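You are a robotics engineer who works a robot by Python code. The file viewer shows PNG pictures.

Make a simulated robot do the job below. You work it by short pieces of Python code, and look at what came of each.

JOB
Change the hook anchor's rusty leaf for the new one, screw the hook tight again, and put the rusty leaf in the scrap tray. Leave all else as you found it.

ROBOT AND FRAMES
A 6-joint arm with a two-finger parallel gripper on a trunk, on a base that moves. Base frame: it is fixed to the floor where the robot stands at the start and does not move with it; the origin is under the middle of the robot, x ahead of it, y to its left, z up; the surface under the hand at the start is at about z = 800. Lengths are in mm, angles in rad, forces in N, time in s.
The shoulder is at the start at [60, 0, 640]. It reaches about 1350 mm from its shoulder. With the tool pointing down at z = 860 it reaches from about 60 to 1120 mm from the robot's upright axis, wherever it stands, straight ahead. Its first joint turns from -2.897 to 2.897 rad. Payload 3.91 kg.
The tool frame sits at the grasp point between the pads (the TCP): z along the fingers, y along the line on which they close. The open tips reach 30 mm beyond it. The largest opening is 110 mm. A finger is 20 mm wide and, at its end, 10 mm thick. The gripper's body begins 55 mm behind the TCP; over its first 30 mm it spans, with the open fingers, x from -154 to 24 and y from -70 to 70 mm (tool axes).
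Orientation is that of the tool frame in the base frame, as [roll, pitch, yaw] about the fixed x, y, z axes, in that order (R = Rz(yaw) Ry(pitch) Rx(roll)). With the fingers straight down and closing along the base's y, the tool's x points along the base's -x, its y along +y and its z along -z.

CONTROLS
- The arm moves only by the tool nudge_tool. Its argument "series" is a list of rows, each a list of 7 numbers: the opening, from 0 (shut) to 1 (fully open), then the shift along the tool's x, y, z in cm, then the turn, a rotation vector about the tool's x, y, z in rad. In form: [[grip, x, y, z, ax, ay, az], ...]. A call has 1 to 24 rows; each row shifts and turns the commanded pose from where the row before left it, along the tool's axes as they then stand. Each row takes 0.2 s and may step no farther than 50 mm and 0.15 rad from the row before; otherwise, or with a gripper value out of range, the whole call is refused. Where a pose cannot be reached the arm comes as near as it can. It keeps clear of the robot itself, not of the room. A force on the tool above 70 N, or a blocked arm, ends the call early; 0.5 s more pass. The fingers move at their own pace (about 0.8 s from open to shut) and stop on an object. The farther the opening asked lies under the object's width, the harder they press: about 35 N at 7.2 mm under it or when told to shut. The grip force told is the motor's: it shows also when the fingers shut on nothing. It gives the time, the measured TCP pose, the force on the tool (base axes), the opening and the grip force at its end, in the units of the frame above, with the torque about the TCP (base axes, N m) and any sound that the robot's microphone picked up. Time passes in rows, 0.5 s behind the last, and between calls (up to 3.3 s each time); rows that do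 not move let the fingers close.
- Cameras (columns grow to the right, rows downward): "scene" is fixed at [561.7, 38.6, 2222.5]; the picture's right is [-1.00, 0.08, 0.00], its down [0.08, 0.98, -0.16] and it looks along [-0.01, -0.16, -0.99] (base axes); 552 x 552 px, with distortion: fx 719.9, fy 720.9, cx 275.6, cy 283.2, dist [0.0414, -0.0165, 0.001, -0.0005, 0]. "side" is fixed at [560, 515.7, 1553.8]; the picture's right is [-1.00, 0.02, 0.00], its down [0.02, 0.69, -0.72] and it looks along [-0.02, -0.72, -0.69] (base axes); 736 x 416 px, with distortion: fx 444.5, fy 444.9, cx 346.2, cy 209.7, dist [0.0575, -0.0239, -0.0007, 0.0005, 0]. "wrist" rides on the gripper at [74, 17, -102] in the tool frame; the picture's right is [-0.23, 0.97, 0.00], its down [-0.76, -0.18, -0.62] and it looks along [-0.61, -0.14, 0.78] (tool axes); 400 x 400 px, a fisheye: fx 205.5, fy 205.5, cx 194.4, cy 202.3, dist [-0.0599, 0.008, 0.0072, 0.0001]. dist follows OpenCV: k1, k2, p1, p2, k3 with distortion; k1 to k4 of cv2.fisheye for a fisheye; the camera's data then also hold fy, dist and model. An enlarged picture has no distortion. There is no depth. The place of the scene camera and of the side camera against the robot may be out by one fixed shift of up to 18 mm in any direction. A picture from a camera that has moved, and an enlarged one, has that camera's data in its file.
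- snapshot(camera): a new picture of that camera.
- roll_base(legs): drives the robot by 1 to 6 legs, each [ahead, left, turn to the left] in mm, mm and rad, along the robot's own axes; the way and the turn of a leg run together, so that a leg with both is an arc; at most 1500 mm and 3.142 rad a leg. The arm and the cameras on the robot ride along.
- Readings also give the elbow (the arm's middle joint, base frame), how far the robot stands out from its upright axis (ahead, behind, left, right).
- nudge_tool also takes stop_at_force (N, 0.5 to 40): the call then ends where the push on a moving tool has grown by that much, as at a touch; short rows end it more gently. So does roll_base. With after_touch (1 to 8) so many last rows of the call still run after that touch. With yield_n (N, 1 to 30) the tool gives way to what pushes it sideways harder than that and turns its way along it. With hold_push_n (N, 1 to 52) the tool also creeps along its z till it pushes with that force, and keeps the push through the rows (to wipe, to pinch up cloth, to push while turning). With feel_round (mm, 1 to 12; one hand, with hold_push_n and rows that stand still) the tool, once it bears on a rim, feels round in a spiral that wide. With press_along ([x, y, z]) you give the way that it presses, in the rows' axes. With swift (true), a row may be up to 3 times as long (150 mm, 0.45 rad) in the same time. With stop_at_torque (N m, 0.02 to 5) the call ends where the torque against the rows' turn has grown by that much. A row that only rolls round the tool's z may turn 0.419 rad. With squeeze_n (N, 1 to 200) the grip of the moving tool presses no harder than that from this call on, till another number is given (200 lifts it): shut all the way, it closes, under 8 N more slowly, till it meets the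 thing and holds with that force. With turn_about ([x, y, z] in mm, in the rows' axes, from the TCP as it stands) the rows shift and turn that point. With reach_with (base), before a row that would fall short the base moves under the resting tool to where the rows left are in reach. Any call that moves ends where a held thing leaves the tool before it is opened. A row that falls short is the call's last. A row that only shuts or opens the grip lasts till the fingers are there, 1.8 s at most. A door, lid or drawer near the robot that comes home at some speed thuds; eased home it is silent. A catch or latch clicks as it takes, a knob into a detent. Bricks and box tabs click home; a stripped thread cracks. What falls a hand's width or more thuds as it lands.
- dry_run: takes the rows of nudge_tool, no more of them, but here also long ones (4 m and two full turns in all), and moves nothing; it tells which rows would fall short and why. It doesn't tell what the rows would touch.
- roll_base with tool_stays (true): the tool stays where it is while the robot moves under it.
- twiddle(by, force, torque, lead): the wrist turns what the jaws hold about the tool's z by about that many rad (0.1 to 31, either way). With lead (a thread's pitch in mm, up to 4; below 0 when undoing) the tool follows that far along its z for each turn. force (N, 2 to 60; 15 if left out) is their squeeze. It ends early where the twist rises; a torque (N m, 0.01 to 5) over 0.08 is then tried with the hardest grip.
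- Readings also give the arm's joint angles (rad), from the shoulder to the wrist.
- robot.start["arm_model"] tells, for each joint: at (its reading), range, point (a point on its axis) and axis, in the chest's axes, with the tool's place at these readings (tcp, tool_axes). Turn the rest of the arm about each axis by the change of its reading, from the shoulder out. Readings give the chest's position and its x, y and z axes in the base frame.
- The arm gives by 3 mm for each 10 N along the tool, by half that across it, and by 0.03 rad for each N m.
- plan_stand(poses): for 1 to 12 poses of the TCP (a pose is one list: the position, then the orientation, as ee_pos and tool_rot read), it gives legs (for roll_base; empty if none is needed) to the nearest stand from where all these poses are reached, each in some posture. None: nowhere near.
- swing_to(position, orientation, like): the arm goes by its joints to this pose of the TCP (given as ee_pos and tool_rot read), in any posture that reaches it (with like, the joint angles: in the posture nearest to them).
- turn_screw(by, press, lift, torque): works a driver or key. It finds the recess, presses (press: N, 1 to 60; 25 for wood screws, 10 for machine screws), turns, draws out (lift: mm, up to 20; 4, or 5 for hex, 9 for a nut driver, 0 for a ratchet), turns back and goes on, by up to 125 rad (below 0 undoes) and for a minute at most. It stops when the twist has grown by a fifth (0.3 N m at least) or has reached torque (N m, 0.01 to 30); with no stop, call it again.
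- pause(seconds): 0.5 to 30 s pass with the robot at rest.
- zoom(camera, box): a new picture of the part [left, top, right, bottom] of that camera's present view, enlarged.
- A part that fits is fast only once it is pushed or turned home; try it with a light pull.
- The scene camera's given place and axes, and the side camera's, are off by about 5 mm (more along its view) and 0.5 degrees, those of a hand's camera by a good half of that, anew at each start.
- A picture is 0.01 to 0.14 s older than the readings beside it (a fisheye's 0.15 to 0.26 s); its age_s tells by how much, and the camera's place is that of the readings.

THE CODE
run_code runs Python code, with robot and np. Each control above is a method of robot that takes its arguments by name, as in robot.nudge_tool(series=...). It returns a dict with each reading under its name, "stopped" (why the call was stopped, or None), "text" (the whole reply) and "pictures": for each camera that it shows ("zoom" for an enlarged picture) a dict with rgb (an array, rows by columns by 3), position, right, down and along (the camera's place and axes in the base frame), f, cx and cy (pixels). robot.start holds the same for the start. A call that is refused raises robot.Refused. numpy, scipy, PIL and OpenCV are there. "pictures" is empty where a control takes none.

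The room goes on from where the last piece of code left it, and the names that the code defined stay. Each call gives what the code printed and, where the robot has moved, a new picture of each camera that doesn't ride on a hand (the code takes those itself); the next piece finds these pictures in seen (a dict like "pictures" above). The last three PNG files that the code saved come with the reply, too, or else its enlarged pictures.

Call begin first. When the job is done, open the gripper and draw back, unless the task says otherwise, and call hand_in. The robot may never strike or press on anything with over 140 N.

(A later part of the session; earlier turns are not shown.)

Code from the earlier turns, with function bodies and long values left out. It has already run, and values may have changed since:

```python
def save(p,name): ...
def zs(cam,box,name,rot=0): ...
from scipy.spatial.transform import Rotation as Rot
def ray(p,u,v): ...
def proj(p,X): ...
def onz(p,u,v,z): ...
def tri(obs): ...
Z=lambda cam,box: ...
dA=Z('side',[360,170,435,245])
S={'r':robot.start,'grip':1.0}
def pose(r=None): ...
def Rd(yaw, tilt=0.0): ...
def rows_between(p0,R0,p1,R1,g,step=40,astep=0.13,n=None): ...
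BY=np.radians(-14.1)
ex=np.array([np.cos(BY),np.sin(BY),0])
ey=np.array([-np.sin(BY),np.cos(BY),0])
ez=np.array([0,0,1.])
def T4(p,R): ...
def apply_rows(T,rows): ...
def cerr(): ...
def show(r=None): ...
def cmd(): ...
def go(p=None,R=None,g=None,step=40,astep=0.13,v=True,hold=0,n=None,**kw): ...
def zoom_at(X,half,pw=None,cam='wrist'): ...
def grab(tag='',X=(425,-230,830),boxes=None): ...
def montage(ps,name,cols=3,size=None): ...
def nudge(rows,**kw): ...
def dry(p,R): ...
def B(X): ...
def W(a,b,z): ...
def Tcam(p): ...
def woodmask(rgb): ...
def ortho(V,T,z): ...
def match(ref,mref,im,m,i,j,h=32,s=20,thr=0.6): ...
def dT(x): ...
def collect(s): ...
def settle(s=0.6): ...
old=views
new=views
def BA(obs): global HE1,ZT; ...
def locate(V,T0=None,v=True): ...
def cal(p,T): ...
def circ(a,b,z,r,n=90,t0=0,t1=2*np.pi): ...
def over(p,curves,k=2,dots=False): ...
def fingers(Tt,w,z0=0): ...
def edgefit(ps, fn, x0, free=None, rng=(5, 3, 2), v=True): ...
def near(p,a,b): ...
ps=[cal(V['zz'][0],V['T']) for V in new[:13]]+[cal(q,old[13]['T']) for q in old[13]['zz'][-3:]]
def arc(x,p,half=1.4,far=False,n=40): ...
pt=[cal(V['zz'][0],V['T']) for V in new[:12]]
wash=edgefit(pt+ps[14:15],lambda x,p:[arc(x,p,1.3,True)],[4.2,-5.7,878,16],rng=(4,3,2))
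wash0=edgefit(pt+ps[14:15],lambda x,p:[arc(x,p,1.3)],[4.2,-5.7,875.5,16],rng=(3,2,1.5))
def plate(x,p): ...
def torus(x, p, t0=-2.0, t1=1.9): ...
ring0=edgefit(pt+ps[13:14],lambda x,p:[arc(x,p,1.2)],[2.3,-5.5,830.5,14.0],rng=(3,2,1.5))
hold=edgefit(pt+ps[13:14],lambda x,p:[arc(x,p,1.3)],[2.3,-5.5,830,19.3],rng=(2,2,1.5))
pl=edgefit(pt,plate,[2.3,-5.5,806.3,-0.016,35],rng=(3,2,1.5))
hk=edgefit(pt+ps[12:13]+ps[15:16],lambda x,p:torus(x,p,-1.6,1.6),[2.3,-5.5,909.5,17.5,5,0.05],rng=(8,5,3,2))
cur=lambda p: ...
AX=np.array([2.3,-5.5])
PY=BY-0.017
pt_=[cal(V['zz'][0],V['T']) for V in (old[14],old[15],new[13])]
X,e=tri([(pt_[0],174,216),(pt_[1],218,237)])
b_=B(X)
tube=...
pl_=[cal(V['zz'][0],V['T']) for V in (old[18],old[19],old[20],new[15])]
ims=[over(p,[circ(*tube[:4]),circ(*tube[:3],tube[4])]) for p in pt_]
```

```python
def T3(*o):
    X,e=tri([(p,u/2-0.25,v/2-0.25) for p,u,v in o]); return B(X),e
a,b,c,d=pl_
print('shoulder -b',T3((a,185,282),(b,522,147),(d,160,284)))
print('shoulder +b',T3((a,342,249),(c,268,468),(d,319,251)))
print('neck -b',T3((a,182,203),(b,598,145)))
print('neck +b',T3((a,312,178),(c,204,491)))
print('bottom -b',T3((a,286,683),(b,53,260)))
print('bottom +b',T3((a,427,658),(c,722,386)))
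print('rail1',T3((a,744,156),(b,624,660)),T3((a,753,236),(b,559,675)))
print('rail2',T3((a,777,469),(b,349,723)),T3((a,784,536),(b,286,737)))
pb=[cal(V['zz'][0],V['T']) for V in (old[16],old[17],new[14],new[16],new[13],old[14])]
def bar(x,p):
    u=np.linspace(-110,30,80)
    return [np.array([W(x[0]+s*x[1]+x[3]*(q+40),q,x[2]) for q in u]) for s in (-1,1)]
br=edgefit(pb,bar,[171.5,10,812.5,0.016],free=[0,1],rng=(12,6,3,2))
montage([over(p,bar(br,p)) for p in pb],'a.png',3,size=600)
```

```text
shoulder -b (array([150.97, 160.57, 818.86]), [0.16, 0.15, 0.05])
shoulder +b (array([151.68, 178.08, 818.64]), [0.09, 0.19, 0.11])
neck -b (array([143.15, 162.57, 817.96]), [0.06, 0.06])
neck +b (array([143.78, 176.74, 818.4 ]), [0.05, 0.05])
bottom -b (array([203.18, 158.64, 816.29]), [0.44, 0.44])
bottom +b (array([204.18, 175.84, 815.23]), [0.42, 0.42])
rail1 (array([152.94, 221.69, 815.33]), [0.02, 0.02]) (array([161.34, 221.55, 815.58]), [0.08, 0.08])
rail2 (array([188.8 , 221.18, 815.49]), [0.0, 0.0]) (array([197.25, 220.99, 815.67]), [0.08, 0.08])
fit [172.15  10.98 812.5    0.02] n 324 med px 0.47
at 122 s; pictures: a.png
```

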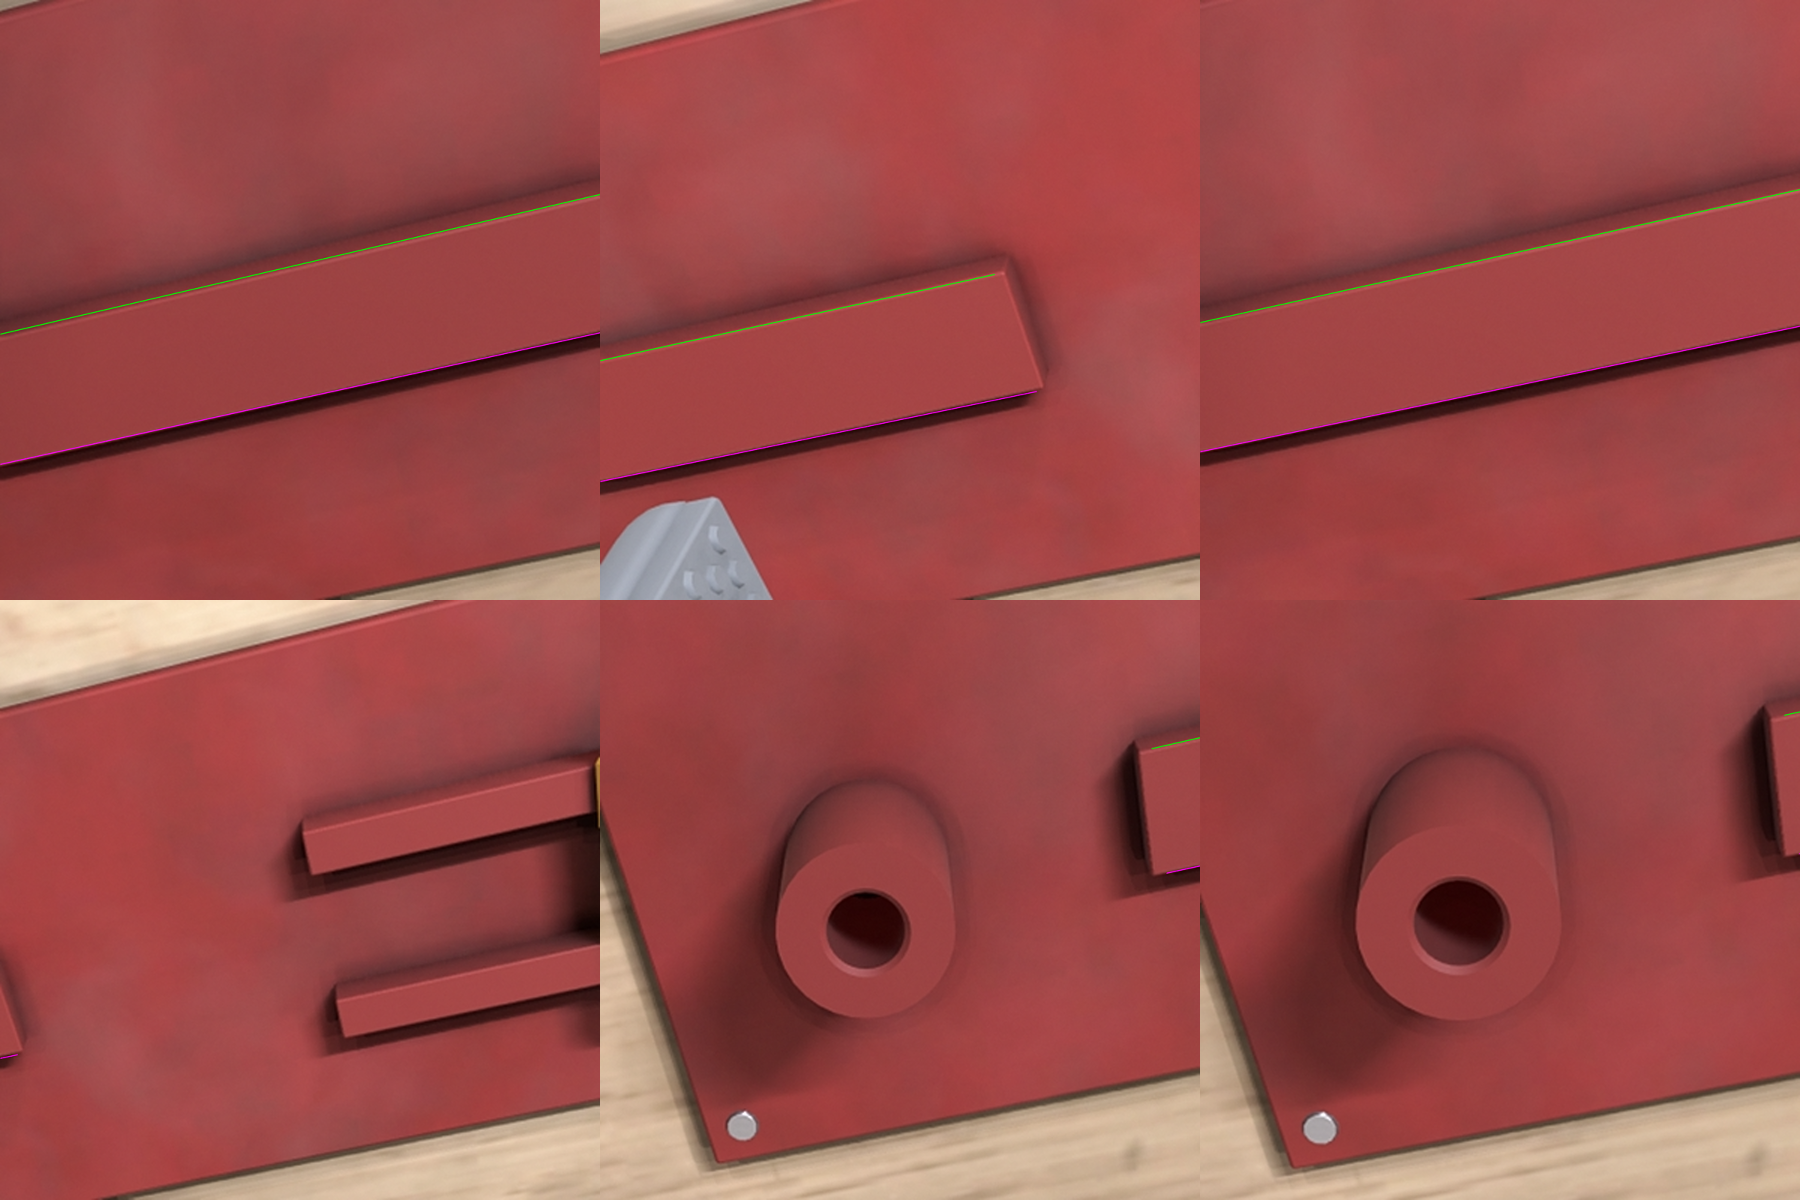

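```python
def look(X=None,half=34,boxes=((130,125),(260,125),(150,70),(240,70)),v=True,wait=0.6):
    if wait: settle(wait)
    pw=robot.snapshot(camera='wrist')['pictures']['wrist']
    zz=[Z('wrist',[float(u-42),float(w-42),float(u+42),float(w+42)]) for u,w in boxes]
    V=dict(pw=pw,zz=zz,Tc=S['Tc'].copy(),Tm=T4(*pose()))
    locate(V,v=v); V['cw']=cal(pw,V['T']); S['V']=V
    if X is not None: V['z']=zv(X,half)
    return V
def zv(X,half=34):
    V=S['V']; return cal(zoom_at(X,half,V['cw']),V['T'])
def corr(p,R,V=None):
    # command that brings the true TCP to p,R given the last located view
    V=V or S['V']; Tt,Tc=V['Tt'],V['Tc']
    return np.array(p,float)+Tc[:3,3]-Tt[:3,3], (Tc[:3,:3]@Tt[:3,:3].T)@R
def servo(p,R,n=2,tol=0.25,**kw):
    for i in range(n+1):
        V=look(**kw); e=V['Tt'][:3,3]-p; er=Rot.from_matrix(V['Tt'][:3,:3]@R.T).as_rotvec()
        if (np.abs(e).max()<tol and np.abs(er).max()<0.003) or i==n: break
        go(*corr(p,R),v=False)
    print('servo left',B(V['Tt'][:3,3])-B(p),(er*1000).round(1)); return V
go(W(*AX,1000),Rd(PY),g=40/110)
go(W(*AX,975),Rd(PY))
servo(W(*AX,975),Rd(PY),n=1)
go(*corr(W(*AX,921),Rd(PY)),step=15)
V=servo(W(*AX,921),Rd(PY),X=W(*AX,905),half=45)
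montage([over(V['z'],fingers(V['Tt'],40)+torus(hk,V['z']))],'a.png',1)
```

```text
t 123.8 p [428.1, -235.0, 1001.6] rot [-3.139, -0.003, 2.875] F [0.0, 0.5, 0.1] T [0.0, -0.04, -0.02] w 39.5 ff 0.1 err [2.2 0.9 1.6] [-2.  4. -3.] j7 -0.304 stop None
t 124.5 p [427.8, -235.1, 976.7] rot [-3.138, -0.005, 2.875] F [0.5, -0.3, -0.6] T [0.0, 0.04, 0.04] w 39.5 ff 0.0 err [1.9 0.8 1.7] [-2.  6. -3.] j7 -0.304 stop None
locate n 265 med 0.03 TCP(bench) [  3.14  -4.86 976.39] -cmd [0.84 0.64 1.39] rot-cmd [-3.7  5.5 -2.6]
locate n 266 med 0.03 TCP(bench) [  1.99  -5.34 975.41] -cmd [0.54 0.8  1.79] rot-cmd [-7.7  3.2 -5.3]
servo left [-0.31  0.16  0.41] [-4.1 -2.2 -2.7]
t 127.4 p [425.3, -236.0, 921.3] rot [3.134, 0.001, 2.876] F [0.3, 0.0, -0.8] T [0.0, 0.02, -0.04] w 39.5 ff 0.1 err [0.1 0.5 2.1] [-1.  0. -8.] j7 -0.314 stop None
locate n 163 med 0.02 TCP(bench) [  2.14  -5.81 921.24] -cmd [0.38 0.49 2.04] rot-cmd [-2.2  1.6 -8. ]
locate n 164 med 0.02 TCP(bench) [  2.04  -5.44 921.25] -cmd [0.12 0.55 2.29] rot-cmd [-4.9  2.4 -3.8]
locate n 162 med 0.02 TCP(bench) [  2.99  -5.6  920.16] -cmd [0.81 0.45 1.45] rot-cmd [-7.5  3.2  0.4]
servo left [ 0.69 -0.1  -0.84] [-2.6  0.8  4.2]
at 130 s; pictures: scene, side, a.png
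```

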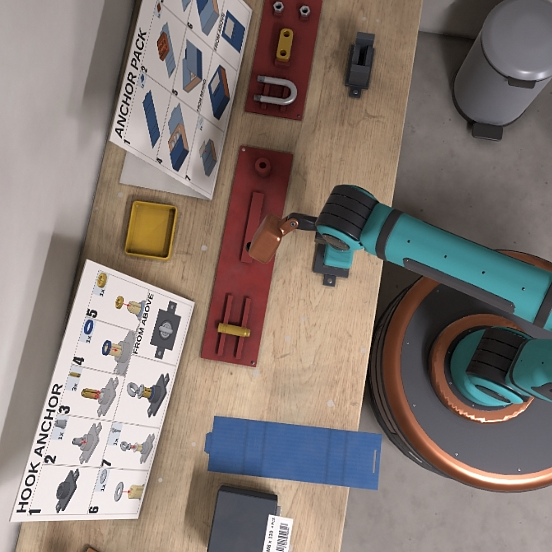

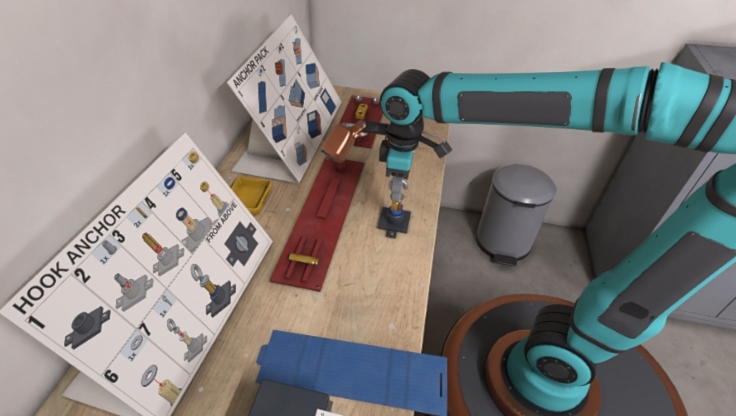

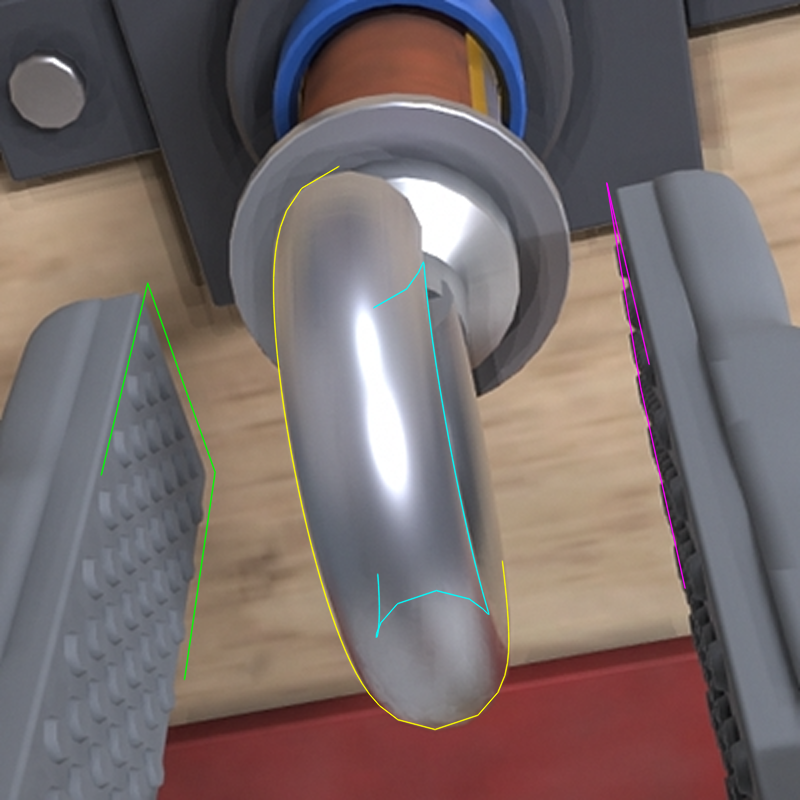

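```python
def brief(r=None):
    r=r or S['r']; p,R=pose(r)
    yaw=np.arctan2(-R[1,0],-R[0,0])-PY
    std=('time','ee_pos','tool_rot','force','ft_torque','gripper_width','finger_force','joint angles','elbow','robot x','stands out','chest','joints allow','mean force')
    ex_=[l for l in r['text'].split('\n') if not l.startswith(std)]
    F=np.array(r.get('mean force',r['force']),float)
    print('B',B(p).round(1),'yaw %.3f'%((yaw+np.pi)%(2*np.pi)-np.pi),'F(a,b,z)',np.array([F@ex,F@ey,F[2]]).round(1),'T',r['ft_torque'],'w',r['gripper_width'],'ff',r['finger_force'],r['stopped'] or '',ex_ or '')
def still(n,g=None): return [[float(S['grip'] if g is None else g),0,0,0,0,0,0]]*n
nudge(still(1,14/110)+still(2,14/110)); brief()
nudge(still(5,0)); brief()
for i in range(5):
    nudge([[0,0,0,0,0,0,-0.04]]+still(3)); brief()
```

```text
B [  2.8  -4.6 920.7] yaw 0.004 F(a,b,z) [0.1 0.1 0.2] T [0.01, 0.0, 0.01] w 13.6 ff 0.2  
B [  2.8  -5.  920.8] yaw 0.005 F(a,b,z) [-0.1  0.1  0.4] T [-0.01, -0.03, 0.0] w 10.6 ff 35.5  
B [  2.7  -4.6 920.8] yaw 0.040 F(a,b,z) [ 0.  -0.7  0.5] T [-0.12, 0.0, -0.01] w 10.6 ff 34.9  
B [  2.9  -4.8 920.8] yaw 0.077 F(a,b,z) [0.1 0.6 0.1] T [0.0, -0.04, -0.09] w 10.6 ff 34.9  
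B [  2.8  -5.1 920.8] yaw 0.114 F(a,b,z) [0.1 0.6 0.2] T [0.04, -0.04, -0.06] w 10.6 ff 35.3  
B [  2.7  -4.7 920.8] yaw 0.155 F(a,b,z) [ 0.3 -0.7  0.2] T [-0.05, -0.02, -0.09] w 10.6 ff 35.1  
B [  2.7  -4.8 920.8] yaw 0.197 F(a,b,z) [-0.1  0.6  0.5] T [0.03, -0.05, -0.06] w 10.6 ff 34.9
at 137 s; pictures: scene, side
```

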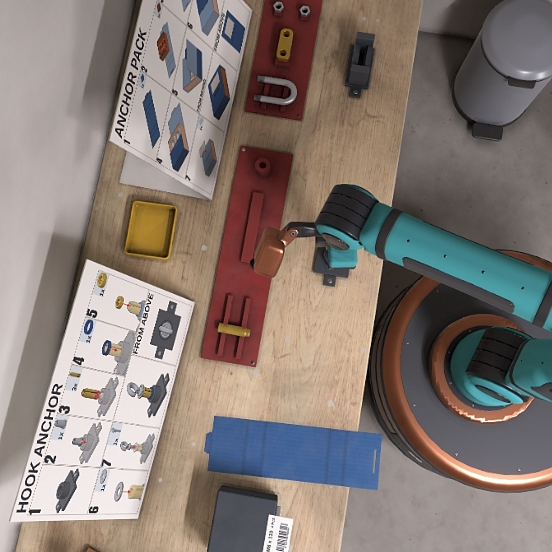

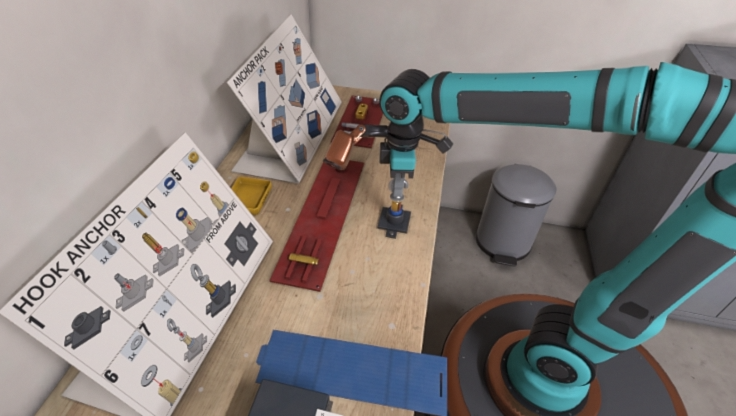

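```python
for i in range(3):
    nudge([[0,0,0,0,0,0,-(np.pi/2-0.2)/12]]*4+still(3)); brief()
V=look(W(*AX,895),45)
sdz=Z('side',[365,175,430,235])
montage([V['z'],sdz],'a.png',2,size=800)
```

```text
B [  2.6  -4.8 920.9] yaw 0.654 F(a,b,z) [0.2 0.8 0.8] T [0.03, -0.02, -0.1] w 10.6 ff 35.2  
B [  2.5  -5.  921.1] yaw 1.112 F(a,b,z) [-0.3  1.2 -0.3] T [0.04, -0.05, -0.06] w 10.6 ff 35.0  
B [  2.4  -5.  921.2] yaw 1.575 F(a,b,z) [0.1 0.5 0.3] T [0.01, -0.04, -0.05] w 10.6 ff 35.1  
locate n 128 med 0.04 TCP(bench) [  2.12  -5.69 920.53] -cmd [-0.06  0.36  1.82] rot-cmd [-0.7  3.2 -1.2]
at 142 s; pictures: scene, side, a.png
```

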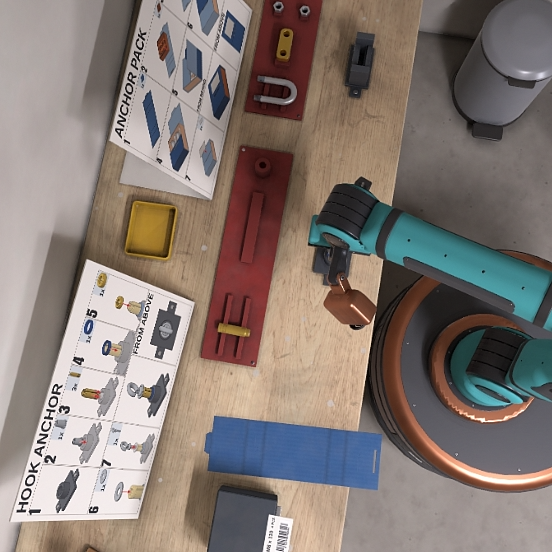

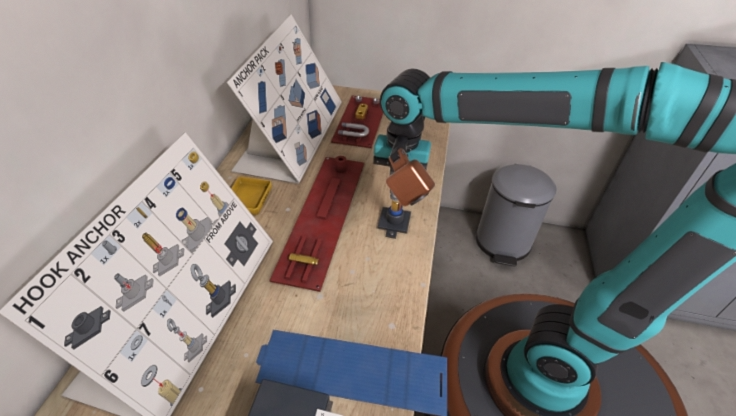

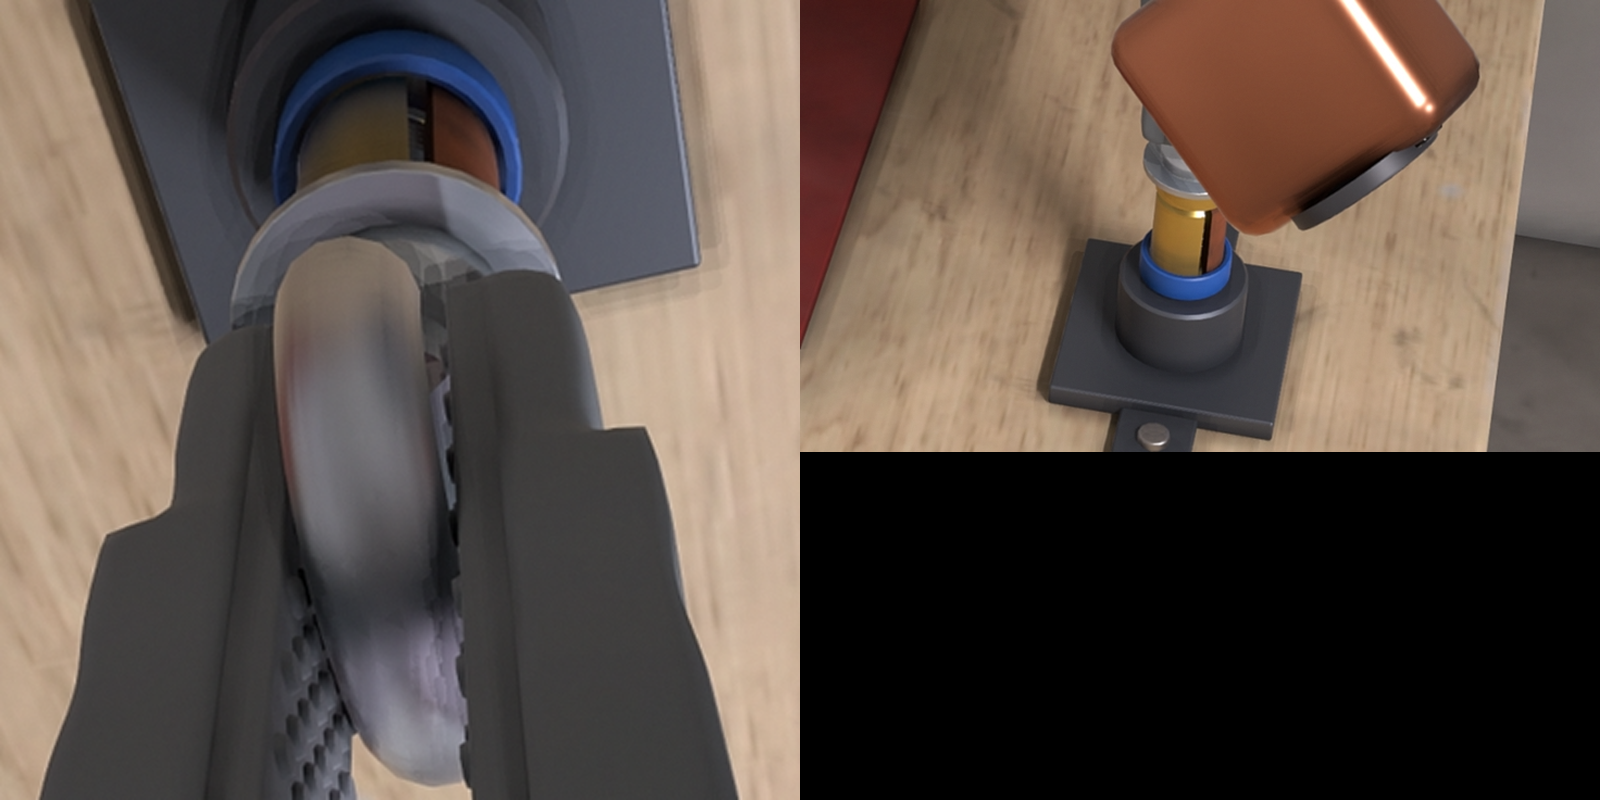

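```python
S['turned']=np.pi/2
def Fz(r=None):
    r=r or S['r']; return float(r.get('mean force',r['force'])[2])
def stroke(rise=0.8):
    go_=64/110
    nudge(still(1,go_)+still(1,go_)); assert S['r']['gripper_width']>58
    nudge([[go_,0,0,0,0,0,np.pi/10]]*10+still(2,go_))
    nudge(still(2,14/110)); nudge(still(3,0)); brief()
    assert 9<S['r']['gripper_width']<12.5
    nudge([[0,0,0,-rise/160,0,0,-np.pi/16]]*16+still(3),); brief(); S['turned']+=np.pi
def pulltest(d=2.0):
    nudge([[0,0,0,-d/20,0,0,0]]*2+still(4)); f=Fz(); z=pose()[0][2]
    nudge([[0,0,0,d/20,0,0,0]]*2+still(2))
    print('  turns %.2f pull Fz %.1f at z %.1f'%(S['turned']/2/np.pi,f,z)); return f
pulltest()
for i in range(2):
    stroke(); f=pulltest()
    if f>-2: break
V=look(W(*AX,895),45)
```

```text
turns 0.25 pull Fz -4.1 at z 920.4
B [  1.7  -4.6 921.1] yaw -1.571 F(a,b,z) [ 0.   0.3 -0.3] T [0.06, -0.03, -0.01] w 10.6 ff 34.5  
B [  2.2  -6.7 921. ] yaw 1.568 F(a,b,z) [-0.1  0.2  0.4] T [0.02, -0.03, -0.02] w 10.6 ff 34.5  
  turns 0.75 pull Fz -2.5 at z 923.0
B [  2.3  -5.4 921.9] yaw -1.573 F(a,b,z) [ 0.1 -0.7 -0. ] T [-0.13, 0.01, -0.01] w 10.9 ff 35.1  
B [  3.1  -6.  923.9] yaw 1.570 F(a,b,z) [-0.1  0.5 -2.5] T [0.08, -0.05, 0.0] w 10.9 ff 35.2  
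  turns 1.25 pull Fz -2.8 at z 924.9
locate n 129 med 0.04 TCP(bench) [  2.08  -5.9  923.  ] -cmd [-0.1   0.16  2.69] rot-cmd [ 0.1  2.4 -5.8]
at 169 s; pictures: scene, side, 507_zoom.png, 508_zoom.png, 509_zoom.png
```

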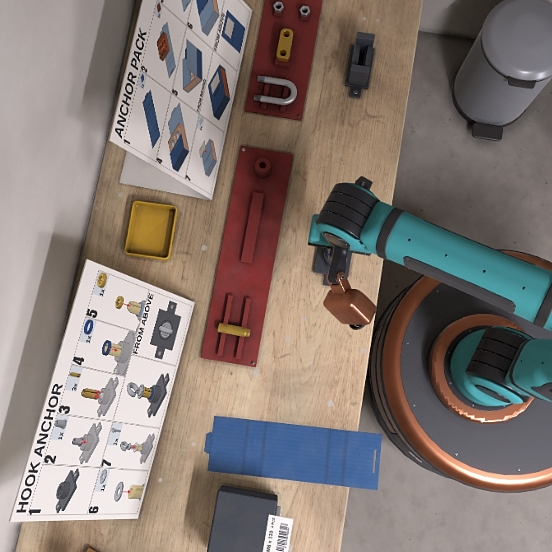

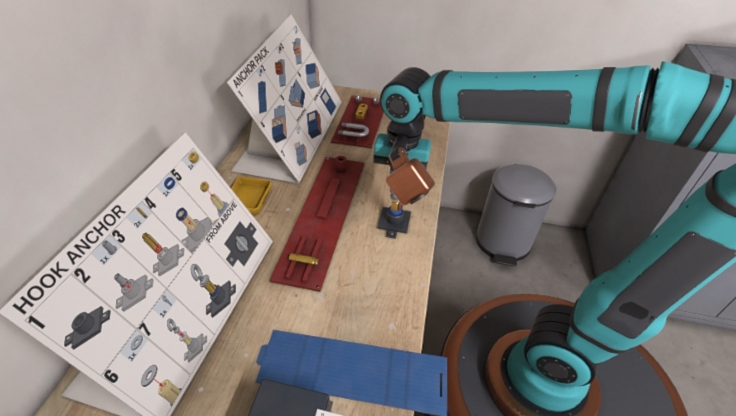

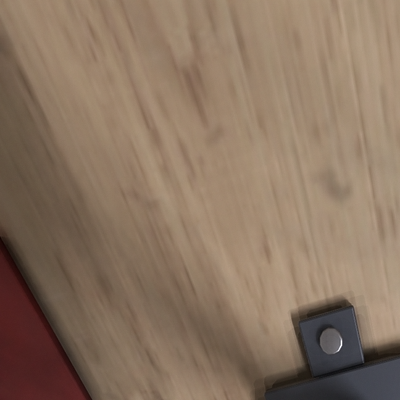

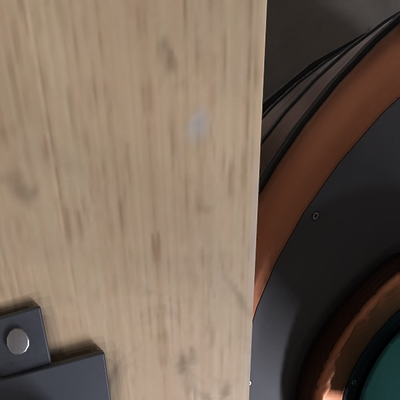

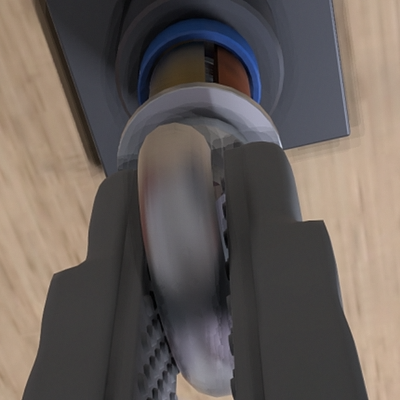

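```python
go_=64/110
nudge(still(2,go_)); nudge([[go_,0,0,0,0,0,np.pi/10]]*5+still(2,go_)); brief()
V=look(W(*AX,895),45); z2=zv(W(*AX,860),34)
h2=edgefit([V['z']],lambda x,p:torus(x,p,-1.6,1.6),[2.3,-5.5,912,16.75,5.45,np.pi/2-0.02],free=[2,5],rng=(8,5,3,2))
w2=edgefit([V['z'],z2],lambda x,p:[arc(x,p,1.3)],[2.3,-5.5,878.8,15.85],free=[2],rng=(5,3,2))
sd2=Z('side',[365,175,430,235])
montage([over(V['z'],torus(h2,V['z'])+[circ(*wash)]),over(z2,[circ(*wash),circ(*ring0)]),sd2,dA],'a.png',2,size=800)
```

```text
B [  2.5  -6.2 922.9] yaw 0.000 F(a,b,z) [ 0.3 -0.1 -0.5] T [-0.01, 0.0, -0.01] w 64.2 ff 0.0  
locate n 162 med 0.02 TCP(bench) [  2.2   -5.74 923.15] -cmd [0.02 0.32 2.84] rot-cmd [-3.3  6.3  0.5]
fit [  2.3   -5.5  911.95  16.75   5.45   1.53] n 90 med px 0.28
fit [  2.3   -5.5  876.58  15.85] n 76 med px 0.52
at 172 s; pictures: scene, side, a.png
```

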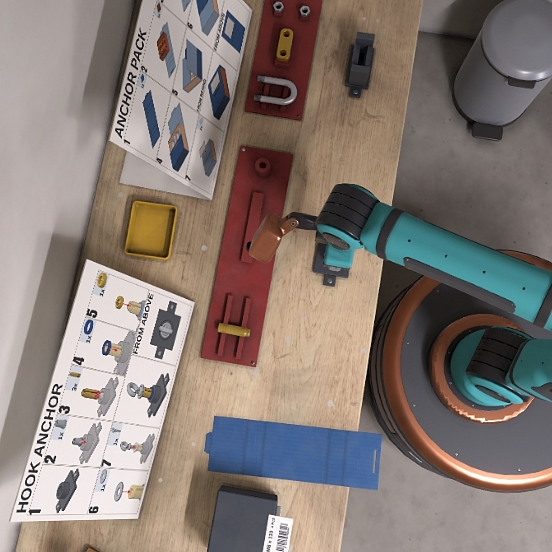

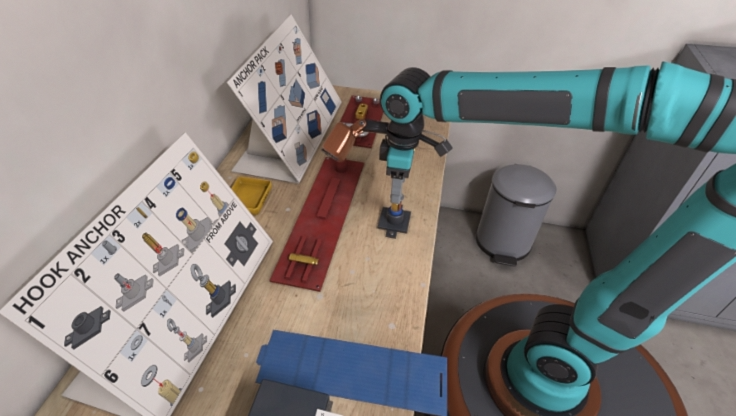

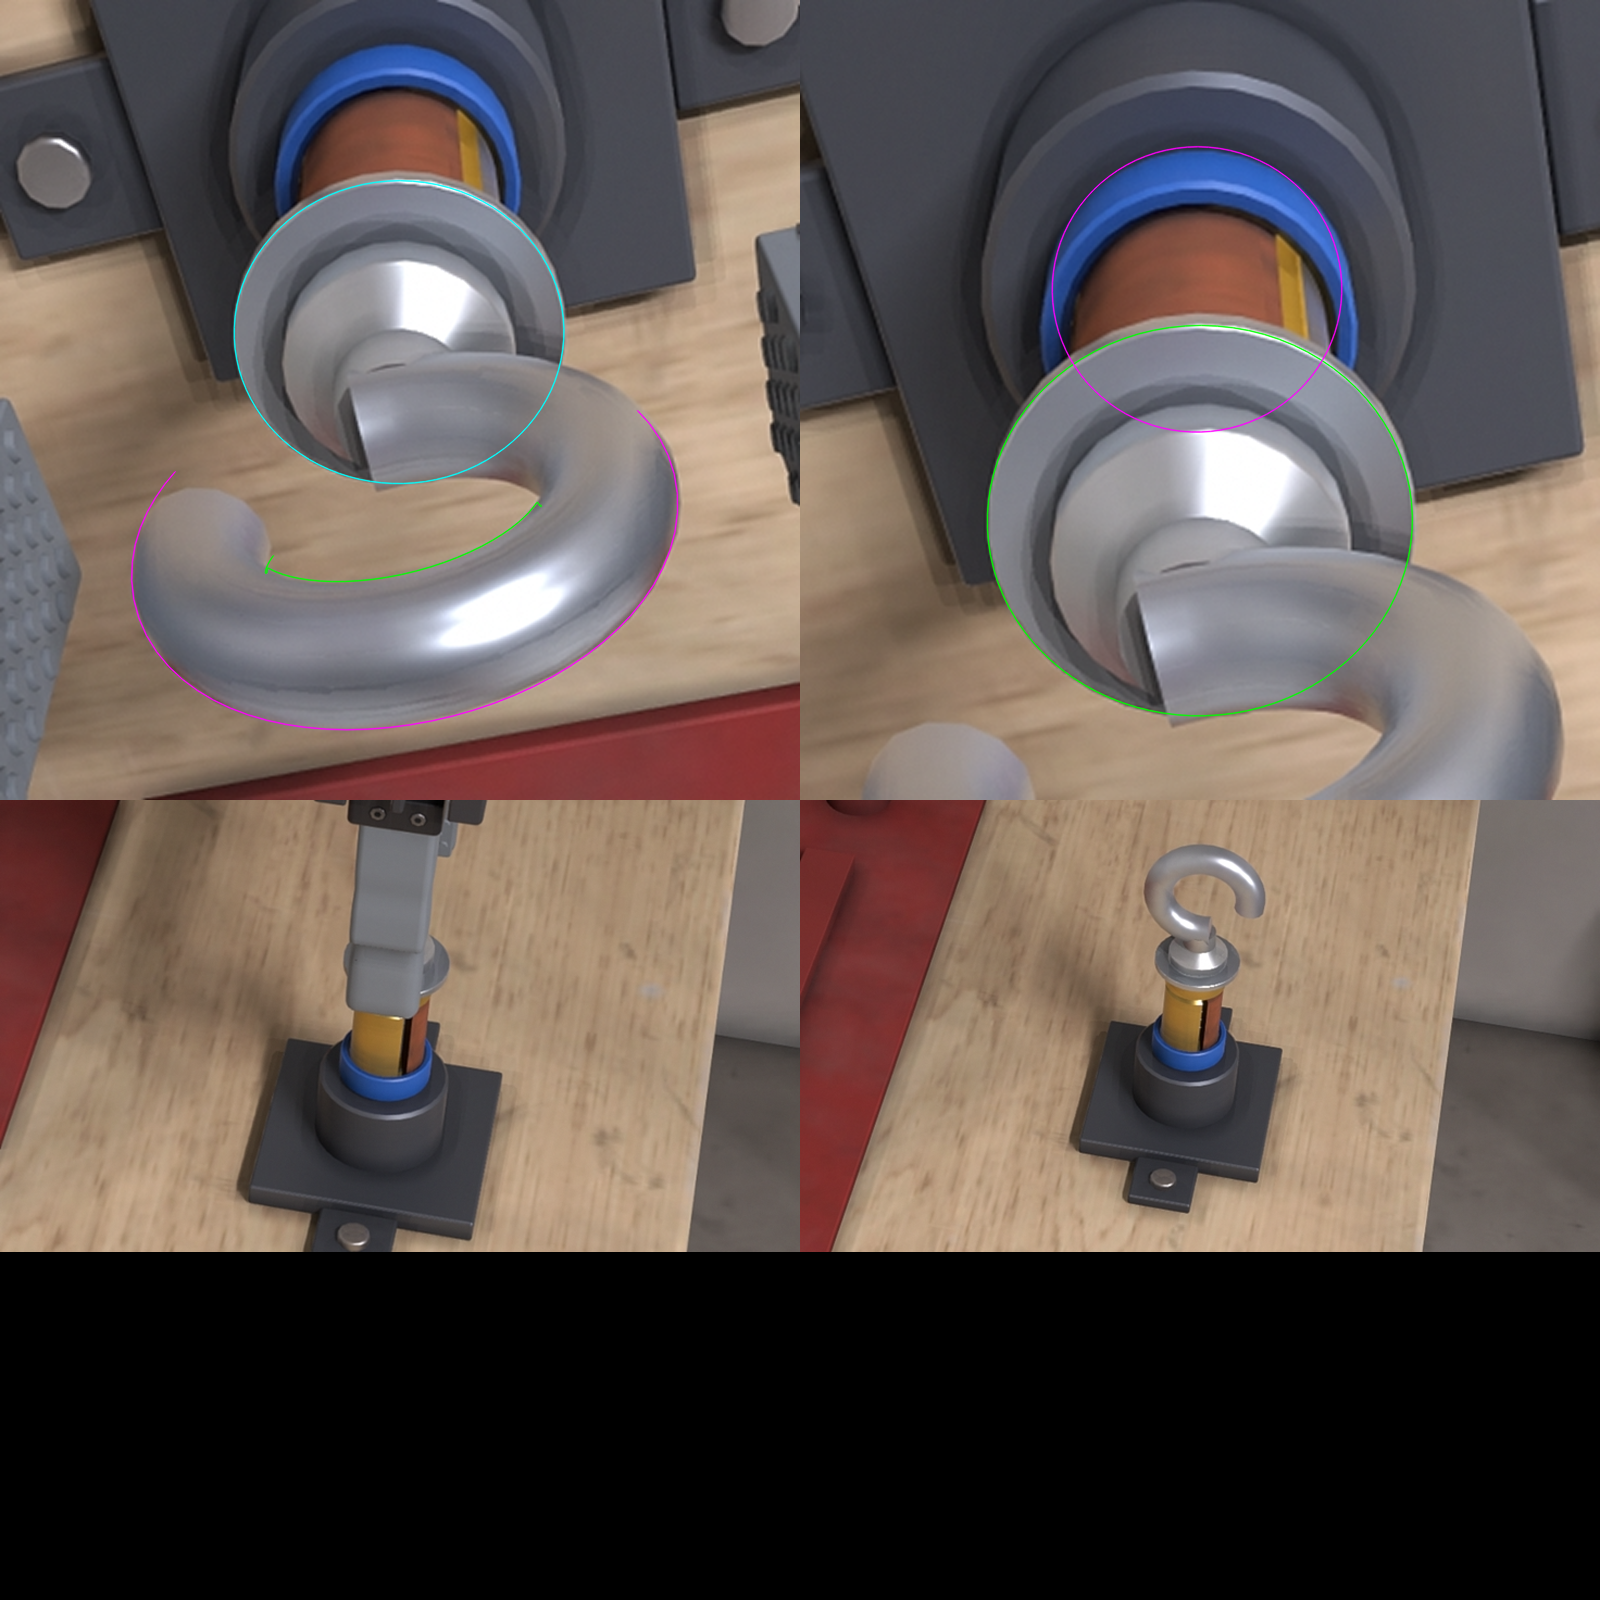

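```python
HZ=[(0,909.93),(1.25,911.95)]
def hookz(z0):
    V=look(W(*AX,z0-12),45,v=False)
    h=edgefit([V['z']],lambda x,p:torus(x,p,-1.6,1.6),[2.3,-5.5,z0,16.75,5.45,np.pi/2-0.02],free=[1,2,5],rng=(8,5,3,2),v=False)
    return h,V
def undo_half():
    # starts and ends open at yaw 0, the eye across the fingers
    g=64/110
    p,R=cmd(); z=HZ[-1][1]+8.2
    nudge([[g,0,0,(p[2]-z)/50,0,0,np.pi/10]]*5+still(2,g))
    nudge(still(2,14/110)); nudge(still(3,0)); assert 9<S['r']['gripper_width']<12.5
    nudge([[0,0,0,-0.7/160,0,0,-np.pi/16]]*16+still(3)); brief(); S['turned']+=np.pi
    nudge(still(2,g)); assert S['r']['gripper_width']>58
    nudge([[g,0,0,0,0,0,np.pi/10]]*5+still(2,g))
    h,V=hookz(HZ[-1][1]+0.6); HZ.append((S['turned']/2/np.pi,h[2])); print('   turns %.2f'%HZ[-1][0],h)
for i in range(6):
    undo_half()
    if HZ[-1][1]-HZ[-2][1]<0.3: break
montage([S['V']['z']],'a.png',1,size=700)
```

```text
B [  1.9  -6.5 924.2] yaw 1.576 F(a,b,z) [0.1 0.3 3.2] T [-0.01, -0.03, -0.02] w 10.7 ff 34.4  
   turns 1.75 [  2.3   -5.4  912.87  16.75   5.45   1.55]
B [  3.4  -6.  923.6] yaw 1.573 F(a,b,z) [-1.   0.4  2.9] T [0.06, 0.1, 0.01] w 10.9 ff 35.2  
   turns 2.25 [  2.3   -5.4  913.73  16.75   5.45   1.55]
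B [  1.5  -6.3 924. ] yaw 1.571 F(a,b,z) [ 0.2 -0.6  0.4] T [-0.14, -0.01, -0.02] w 10.7 ff 34.9  
   turns 2.75 [  2.3   -5.37 914.67  16.75   5.45   1.54]
B [  2.6  -5.4 925.5] yaw 1.575 F(a,b,z) [ 0.2 -0.   3. ] T [0.01, 0.02, -0.04] w 10.7 ff 35.2  
   turns 3.25 [  2.3   -5.34 915.62  16.75   5.45   1.54]
B [  1.   -5.4 925.5] yaw 1.576 F(a,b,z) [-0.5  0.3  3.4] T [-0.02, 0.01, -0.05] w 10.7 ff 34.9  
   turns 3.75 [  2.3   -5.42 916.3   16.75   5.45   1.55]
B [  2.7  -6.6 924.1] yaw 1.571 F(a,b,z) [-0.2  0.5  0.4] T [0.04, -0.08, 0.04] w 10.8 ff 35.0  
   turns 4.25 [  2.3   -5.38 917.28  16.75   5.45   1.54]
at 237 s; pictures: scene, side, a.png
```

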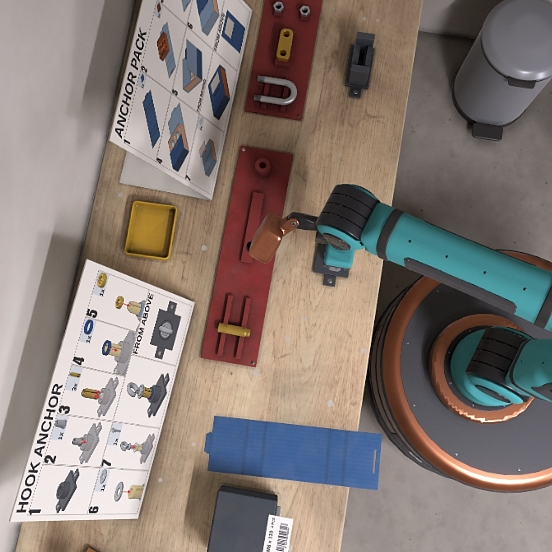

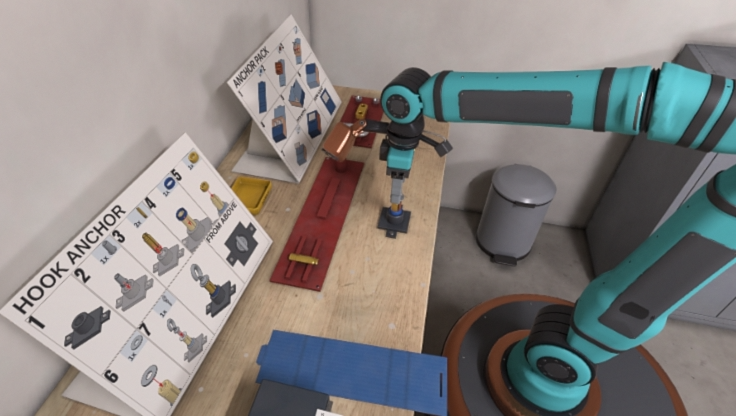

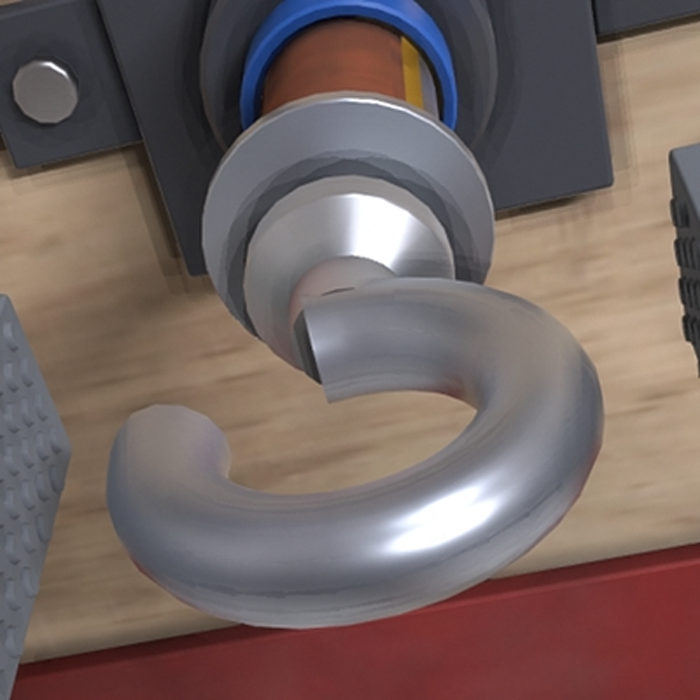

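```python
V=S['V']; print(B(V['Tt'][:3,3]),B(V['Tc'][:3,3]))
def undo_half():
    g=64/110
    p,R=corr(W(*AX,HZ[-1][1]+10.8),Rd(PY)); go(p,None,v=False)
    nudge([[g,0,0,0,0,0,np.pi/10]]*5+still(2,g))
    nudge(still(2,14/110)); nudge(still(3,0)); assert 9<S['r']['gripper_width']<12.5
    nudge([[0,0,0,-0.85/160,0,0,-np.pi/16]]*16+still(3)); brief(); S['turned']+=np.pi
    nudge(still(2,g)); assert S['r']['gripper_width']>58
    nudge([[g,0,0,0,0,0,np.pi/10]]*5+still(2,g))
    h,V=hookz(HZ[-1][1]+0.6); HZ.append((S['turned']/2/np.pi,h[2])); print('   turns %.2f'%HZ[-1][0],h,B(V['Tt'][:3,3]),B(V['Tc'][:3,3]))
for i in range(6):
    undo_half()
    if HZ[-1][1]-HZ[-2][1]<0.4: break
montage([S['V']['z']],'a.png',1,size=700)
```

```text
[  2.16  -5.28 923.44] [  2.18  -6.08 925.2 ]
B [  1.9  -5.6 928.6] yaw 1.570 F(a,b,z) [ 0.2 -0.2 -2.5] T [0.0, -0.03, -0.03] w 10.8 ff 35.5  
   turns 4.75 [  2.3   -5.36 918.08  16.75   5.45   1.54] [  2.82  -5.66 929.99] [  2.31  -6.31 930.69]
B [  2.6  -4.9 931.2] yaw 1.575 F(a,b,z) [-0.4 -0.1 -1. ] T [0.01, 0.01, 0.0] w 10.9 ff 34.8  
   turns 5.25 [  2.3   -5.71 918.37  16.75   5.45   1.54] [  2.01  -5.77 930.41] [  1.79  -6.15 930.43]
at 260 s; pictures: scene, side, a.png
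```

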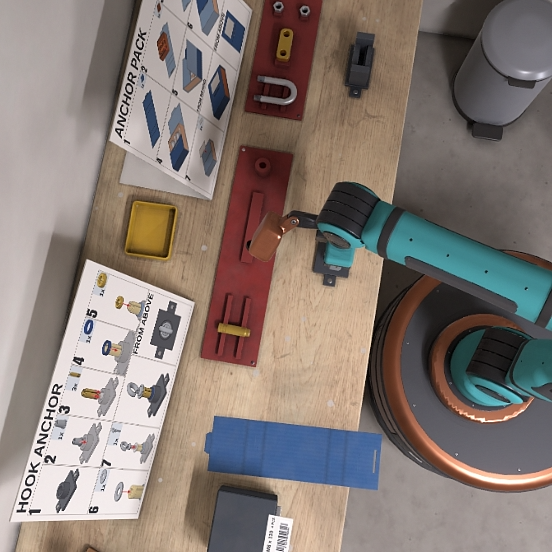

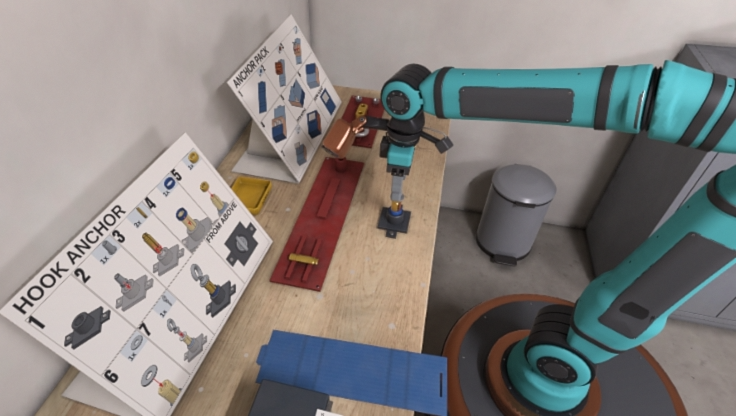

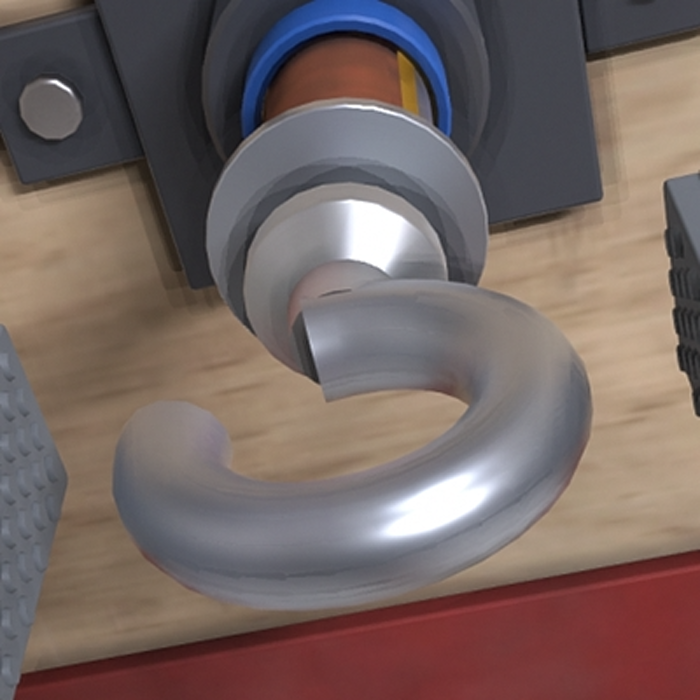

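```python
g=64/110
p,R=corr(W(*AX,929.3),Rd(PY)); go(p,None,v=False)
nudge([[g,0,0,0,0,0,np.pi/10]]*5+still(2,g))
nudge(still(2,14/110)); nudge(still(3,0)); brief()
nudge([[0,0,0,-0.5/80,0,0,-np.pi/16]]*8+still(4)); brief(); S['turned']+=np.pi/2
for i in range(3):
    nudge([[0,0,0,-0.1,0,0,0]]*2+still(5)); brief()
    if Fz()<-3.5: break
V=look(W(*AX,875),40)
sd2=Z('side',[365,175,430,235])
montage([over(V['z'],[circ(*wash),circ(*ring0)]),sd2],'a.png',2,size=800)
```

```text
B [  2.6  -6.6 929.4] yaw -1.572 F(a,b,z) [-0.1 -0.1  0.6] T [0.03, 0.07, -0.01] w 10.7 ff 35.2  
B [  2.3  -6.5 929.5] yaw -0.001 F(a,b,z) [-0.1  0.2 -0.2] T [-0.02, 0.0, -0.03] w 10.7 ff 35.3  
B [  2.   -6.2 931.7] yaw -0.003 F(a,b,z) [-0.1  0.2 -1.1] T [0.01, 0.01, 0.0] w 10.7 ff 34.6  
B [  1.5  -5.3 934.4] yaw -0.003 F(a,b,z) [ 0.1 -0.  -1.2] T [-0.01, -0.04, 0.0] w 10.7 ff 35.0  
B [  2.7  -6.1 935.8] yaw -0.003 F(a,b,z) [-0.1  0.1 -1.4] T [0.04, 0.02, 0.03] w 10.7 ff 34.6  
locate n 193 med 0.02 TCP(bench) [  2.06  -5.42 935.21] -cmd [-0.02  0.5  -0.61] rot-cmd [-2.5 -1.6 -5. ]
at 272 s; pictures: scene, side, a.png
```

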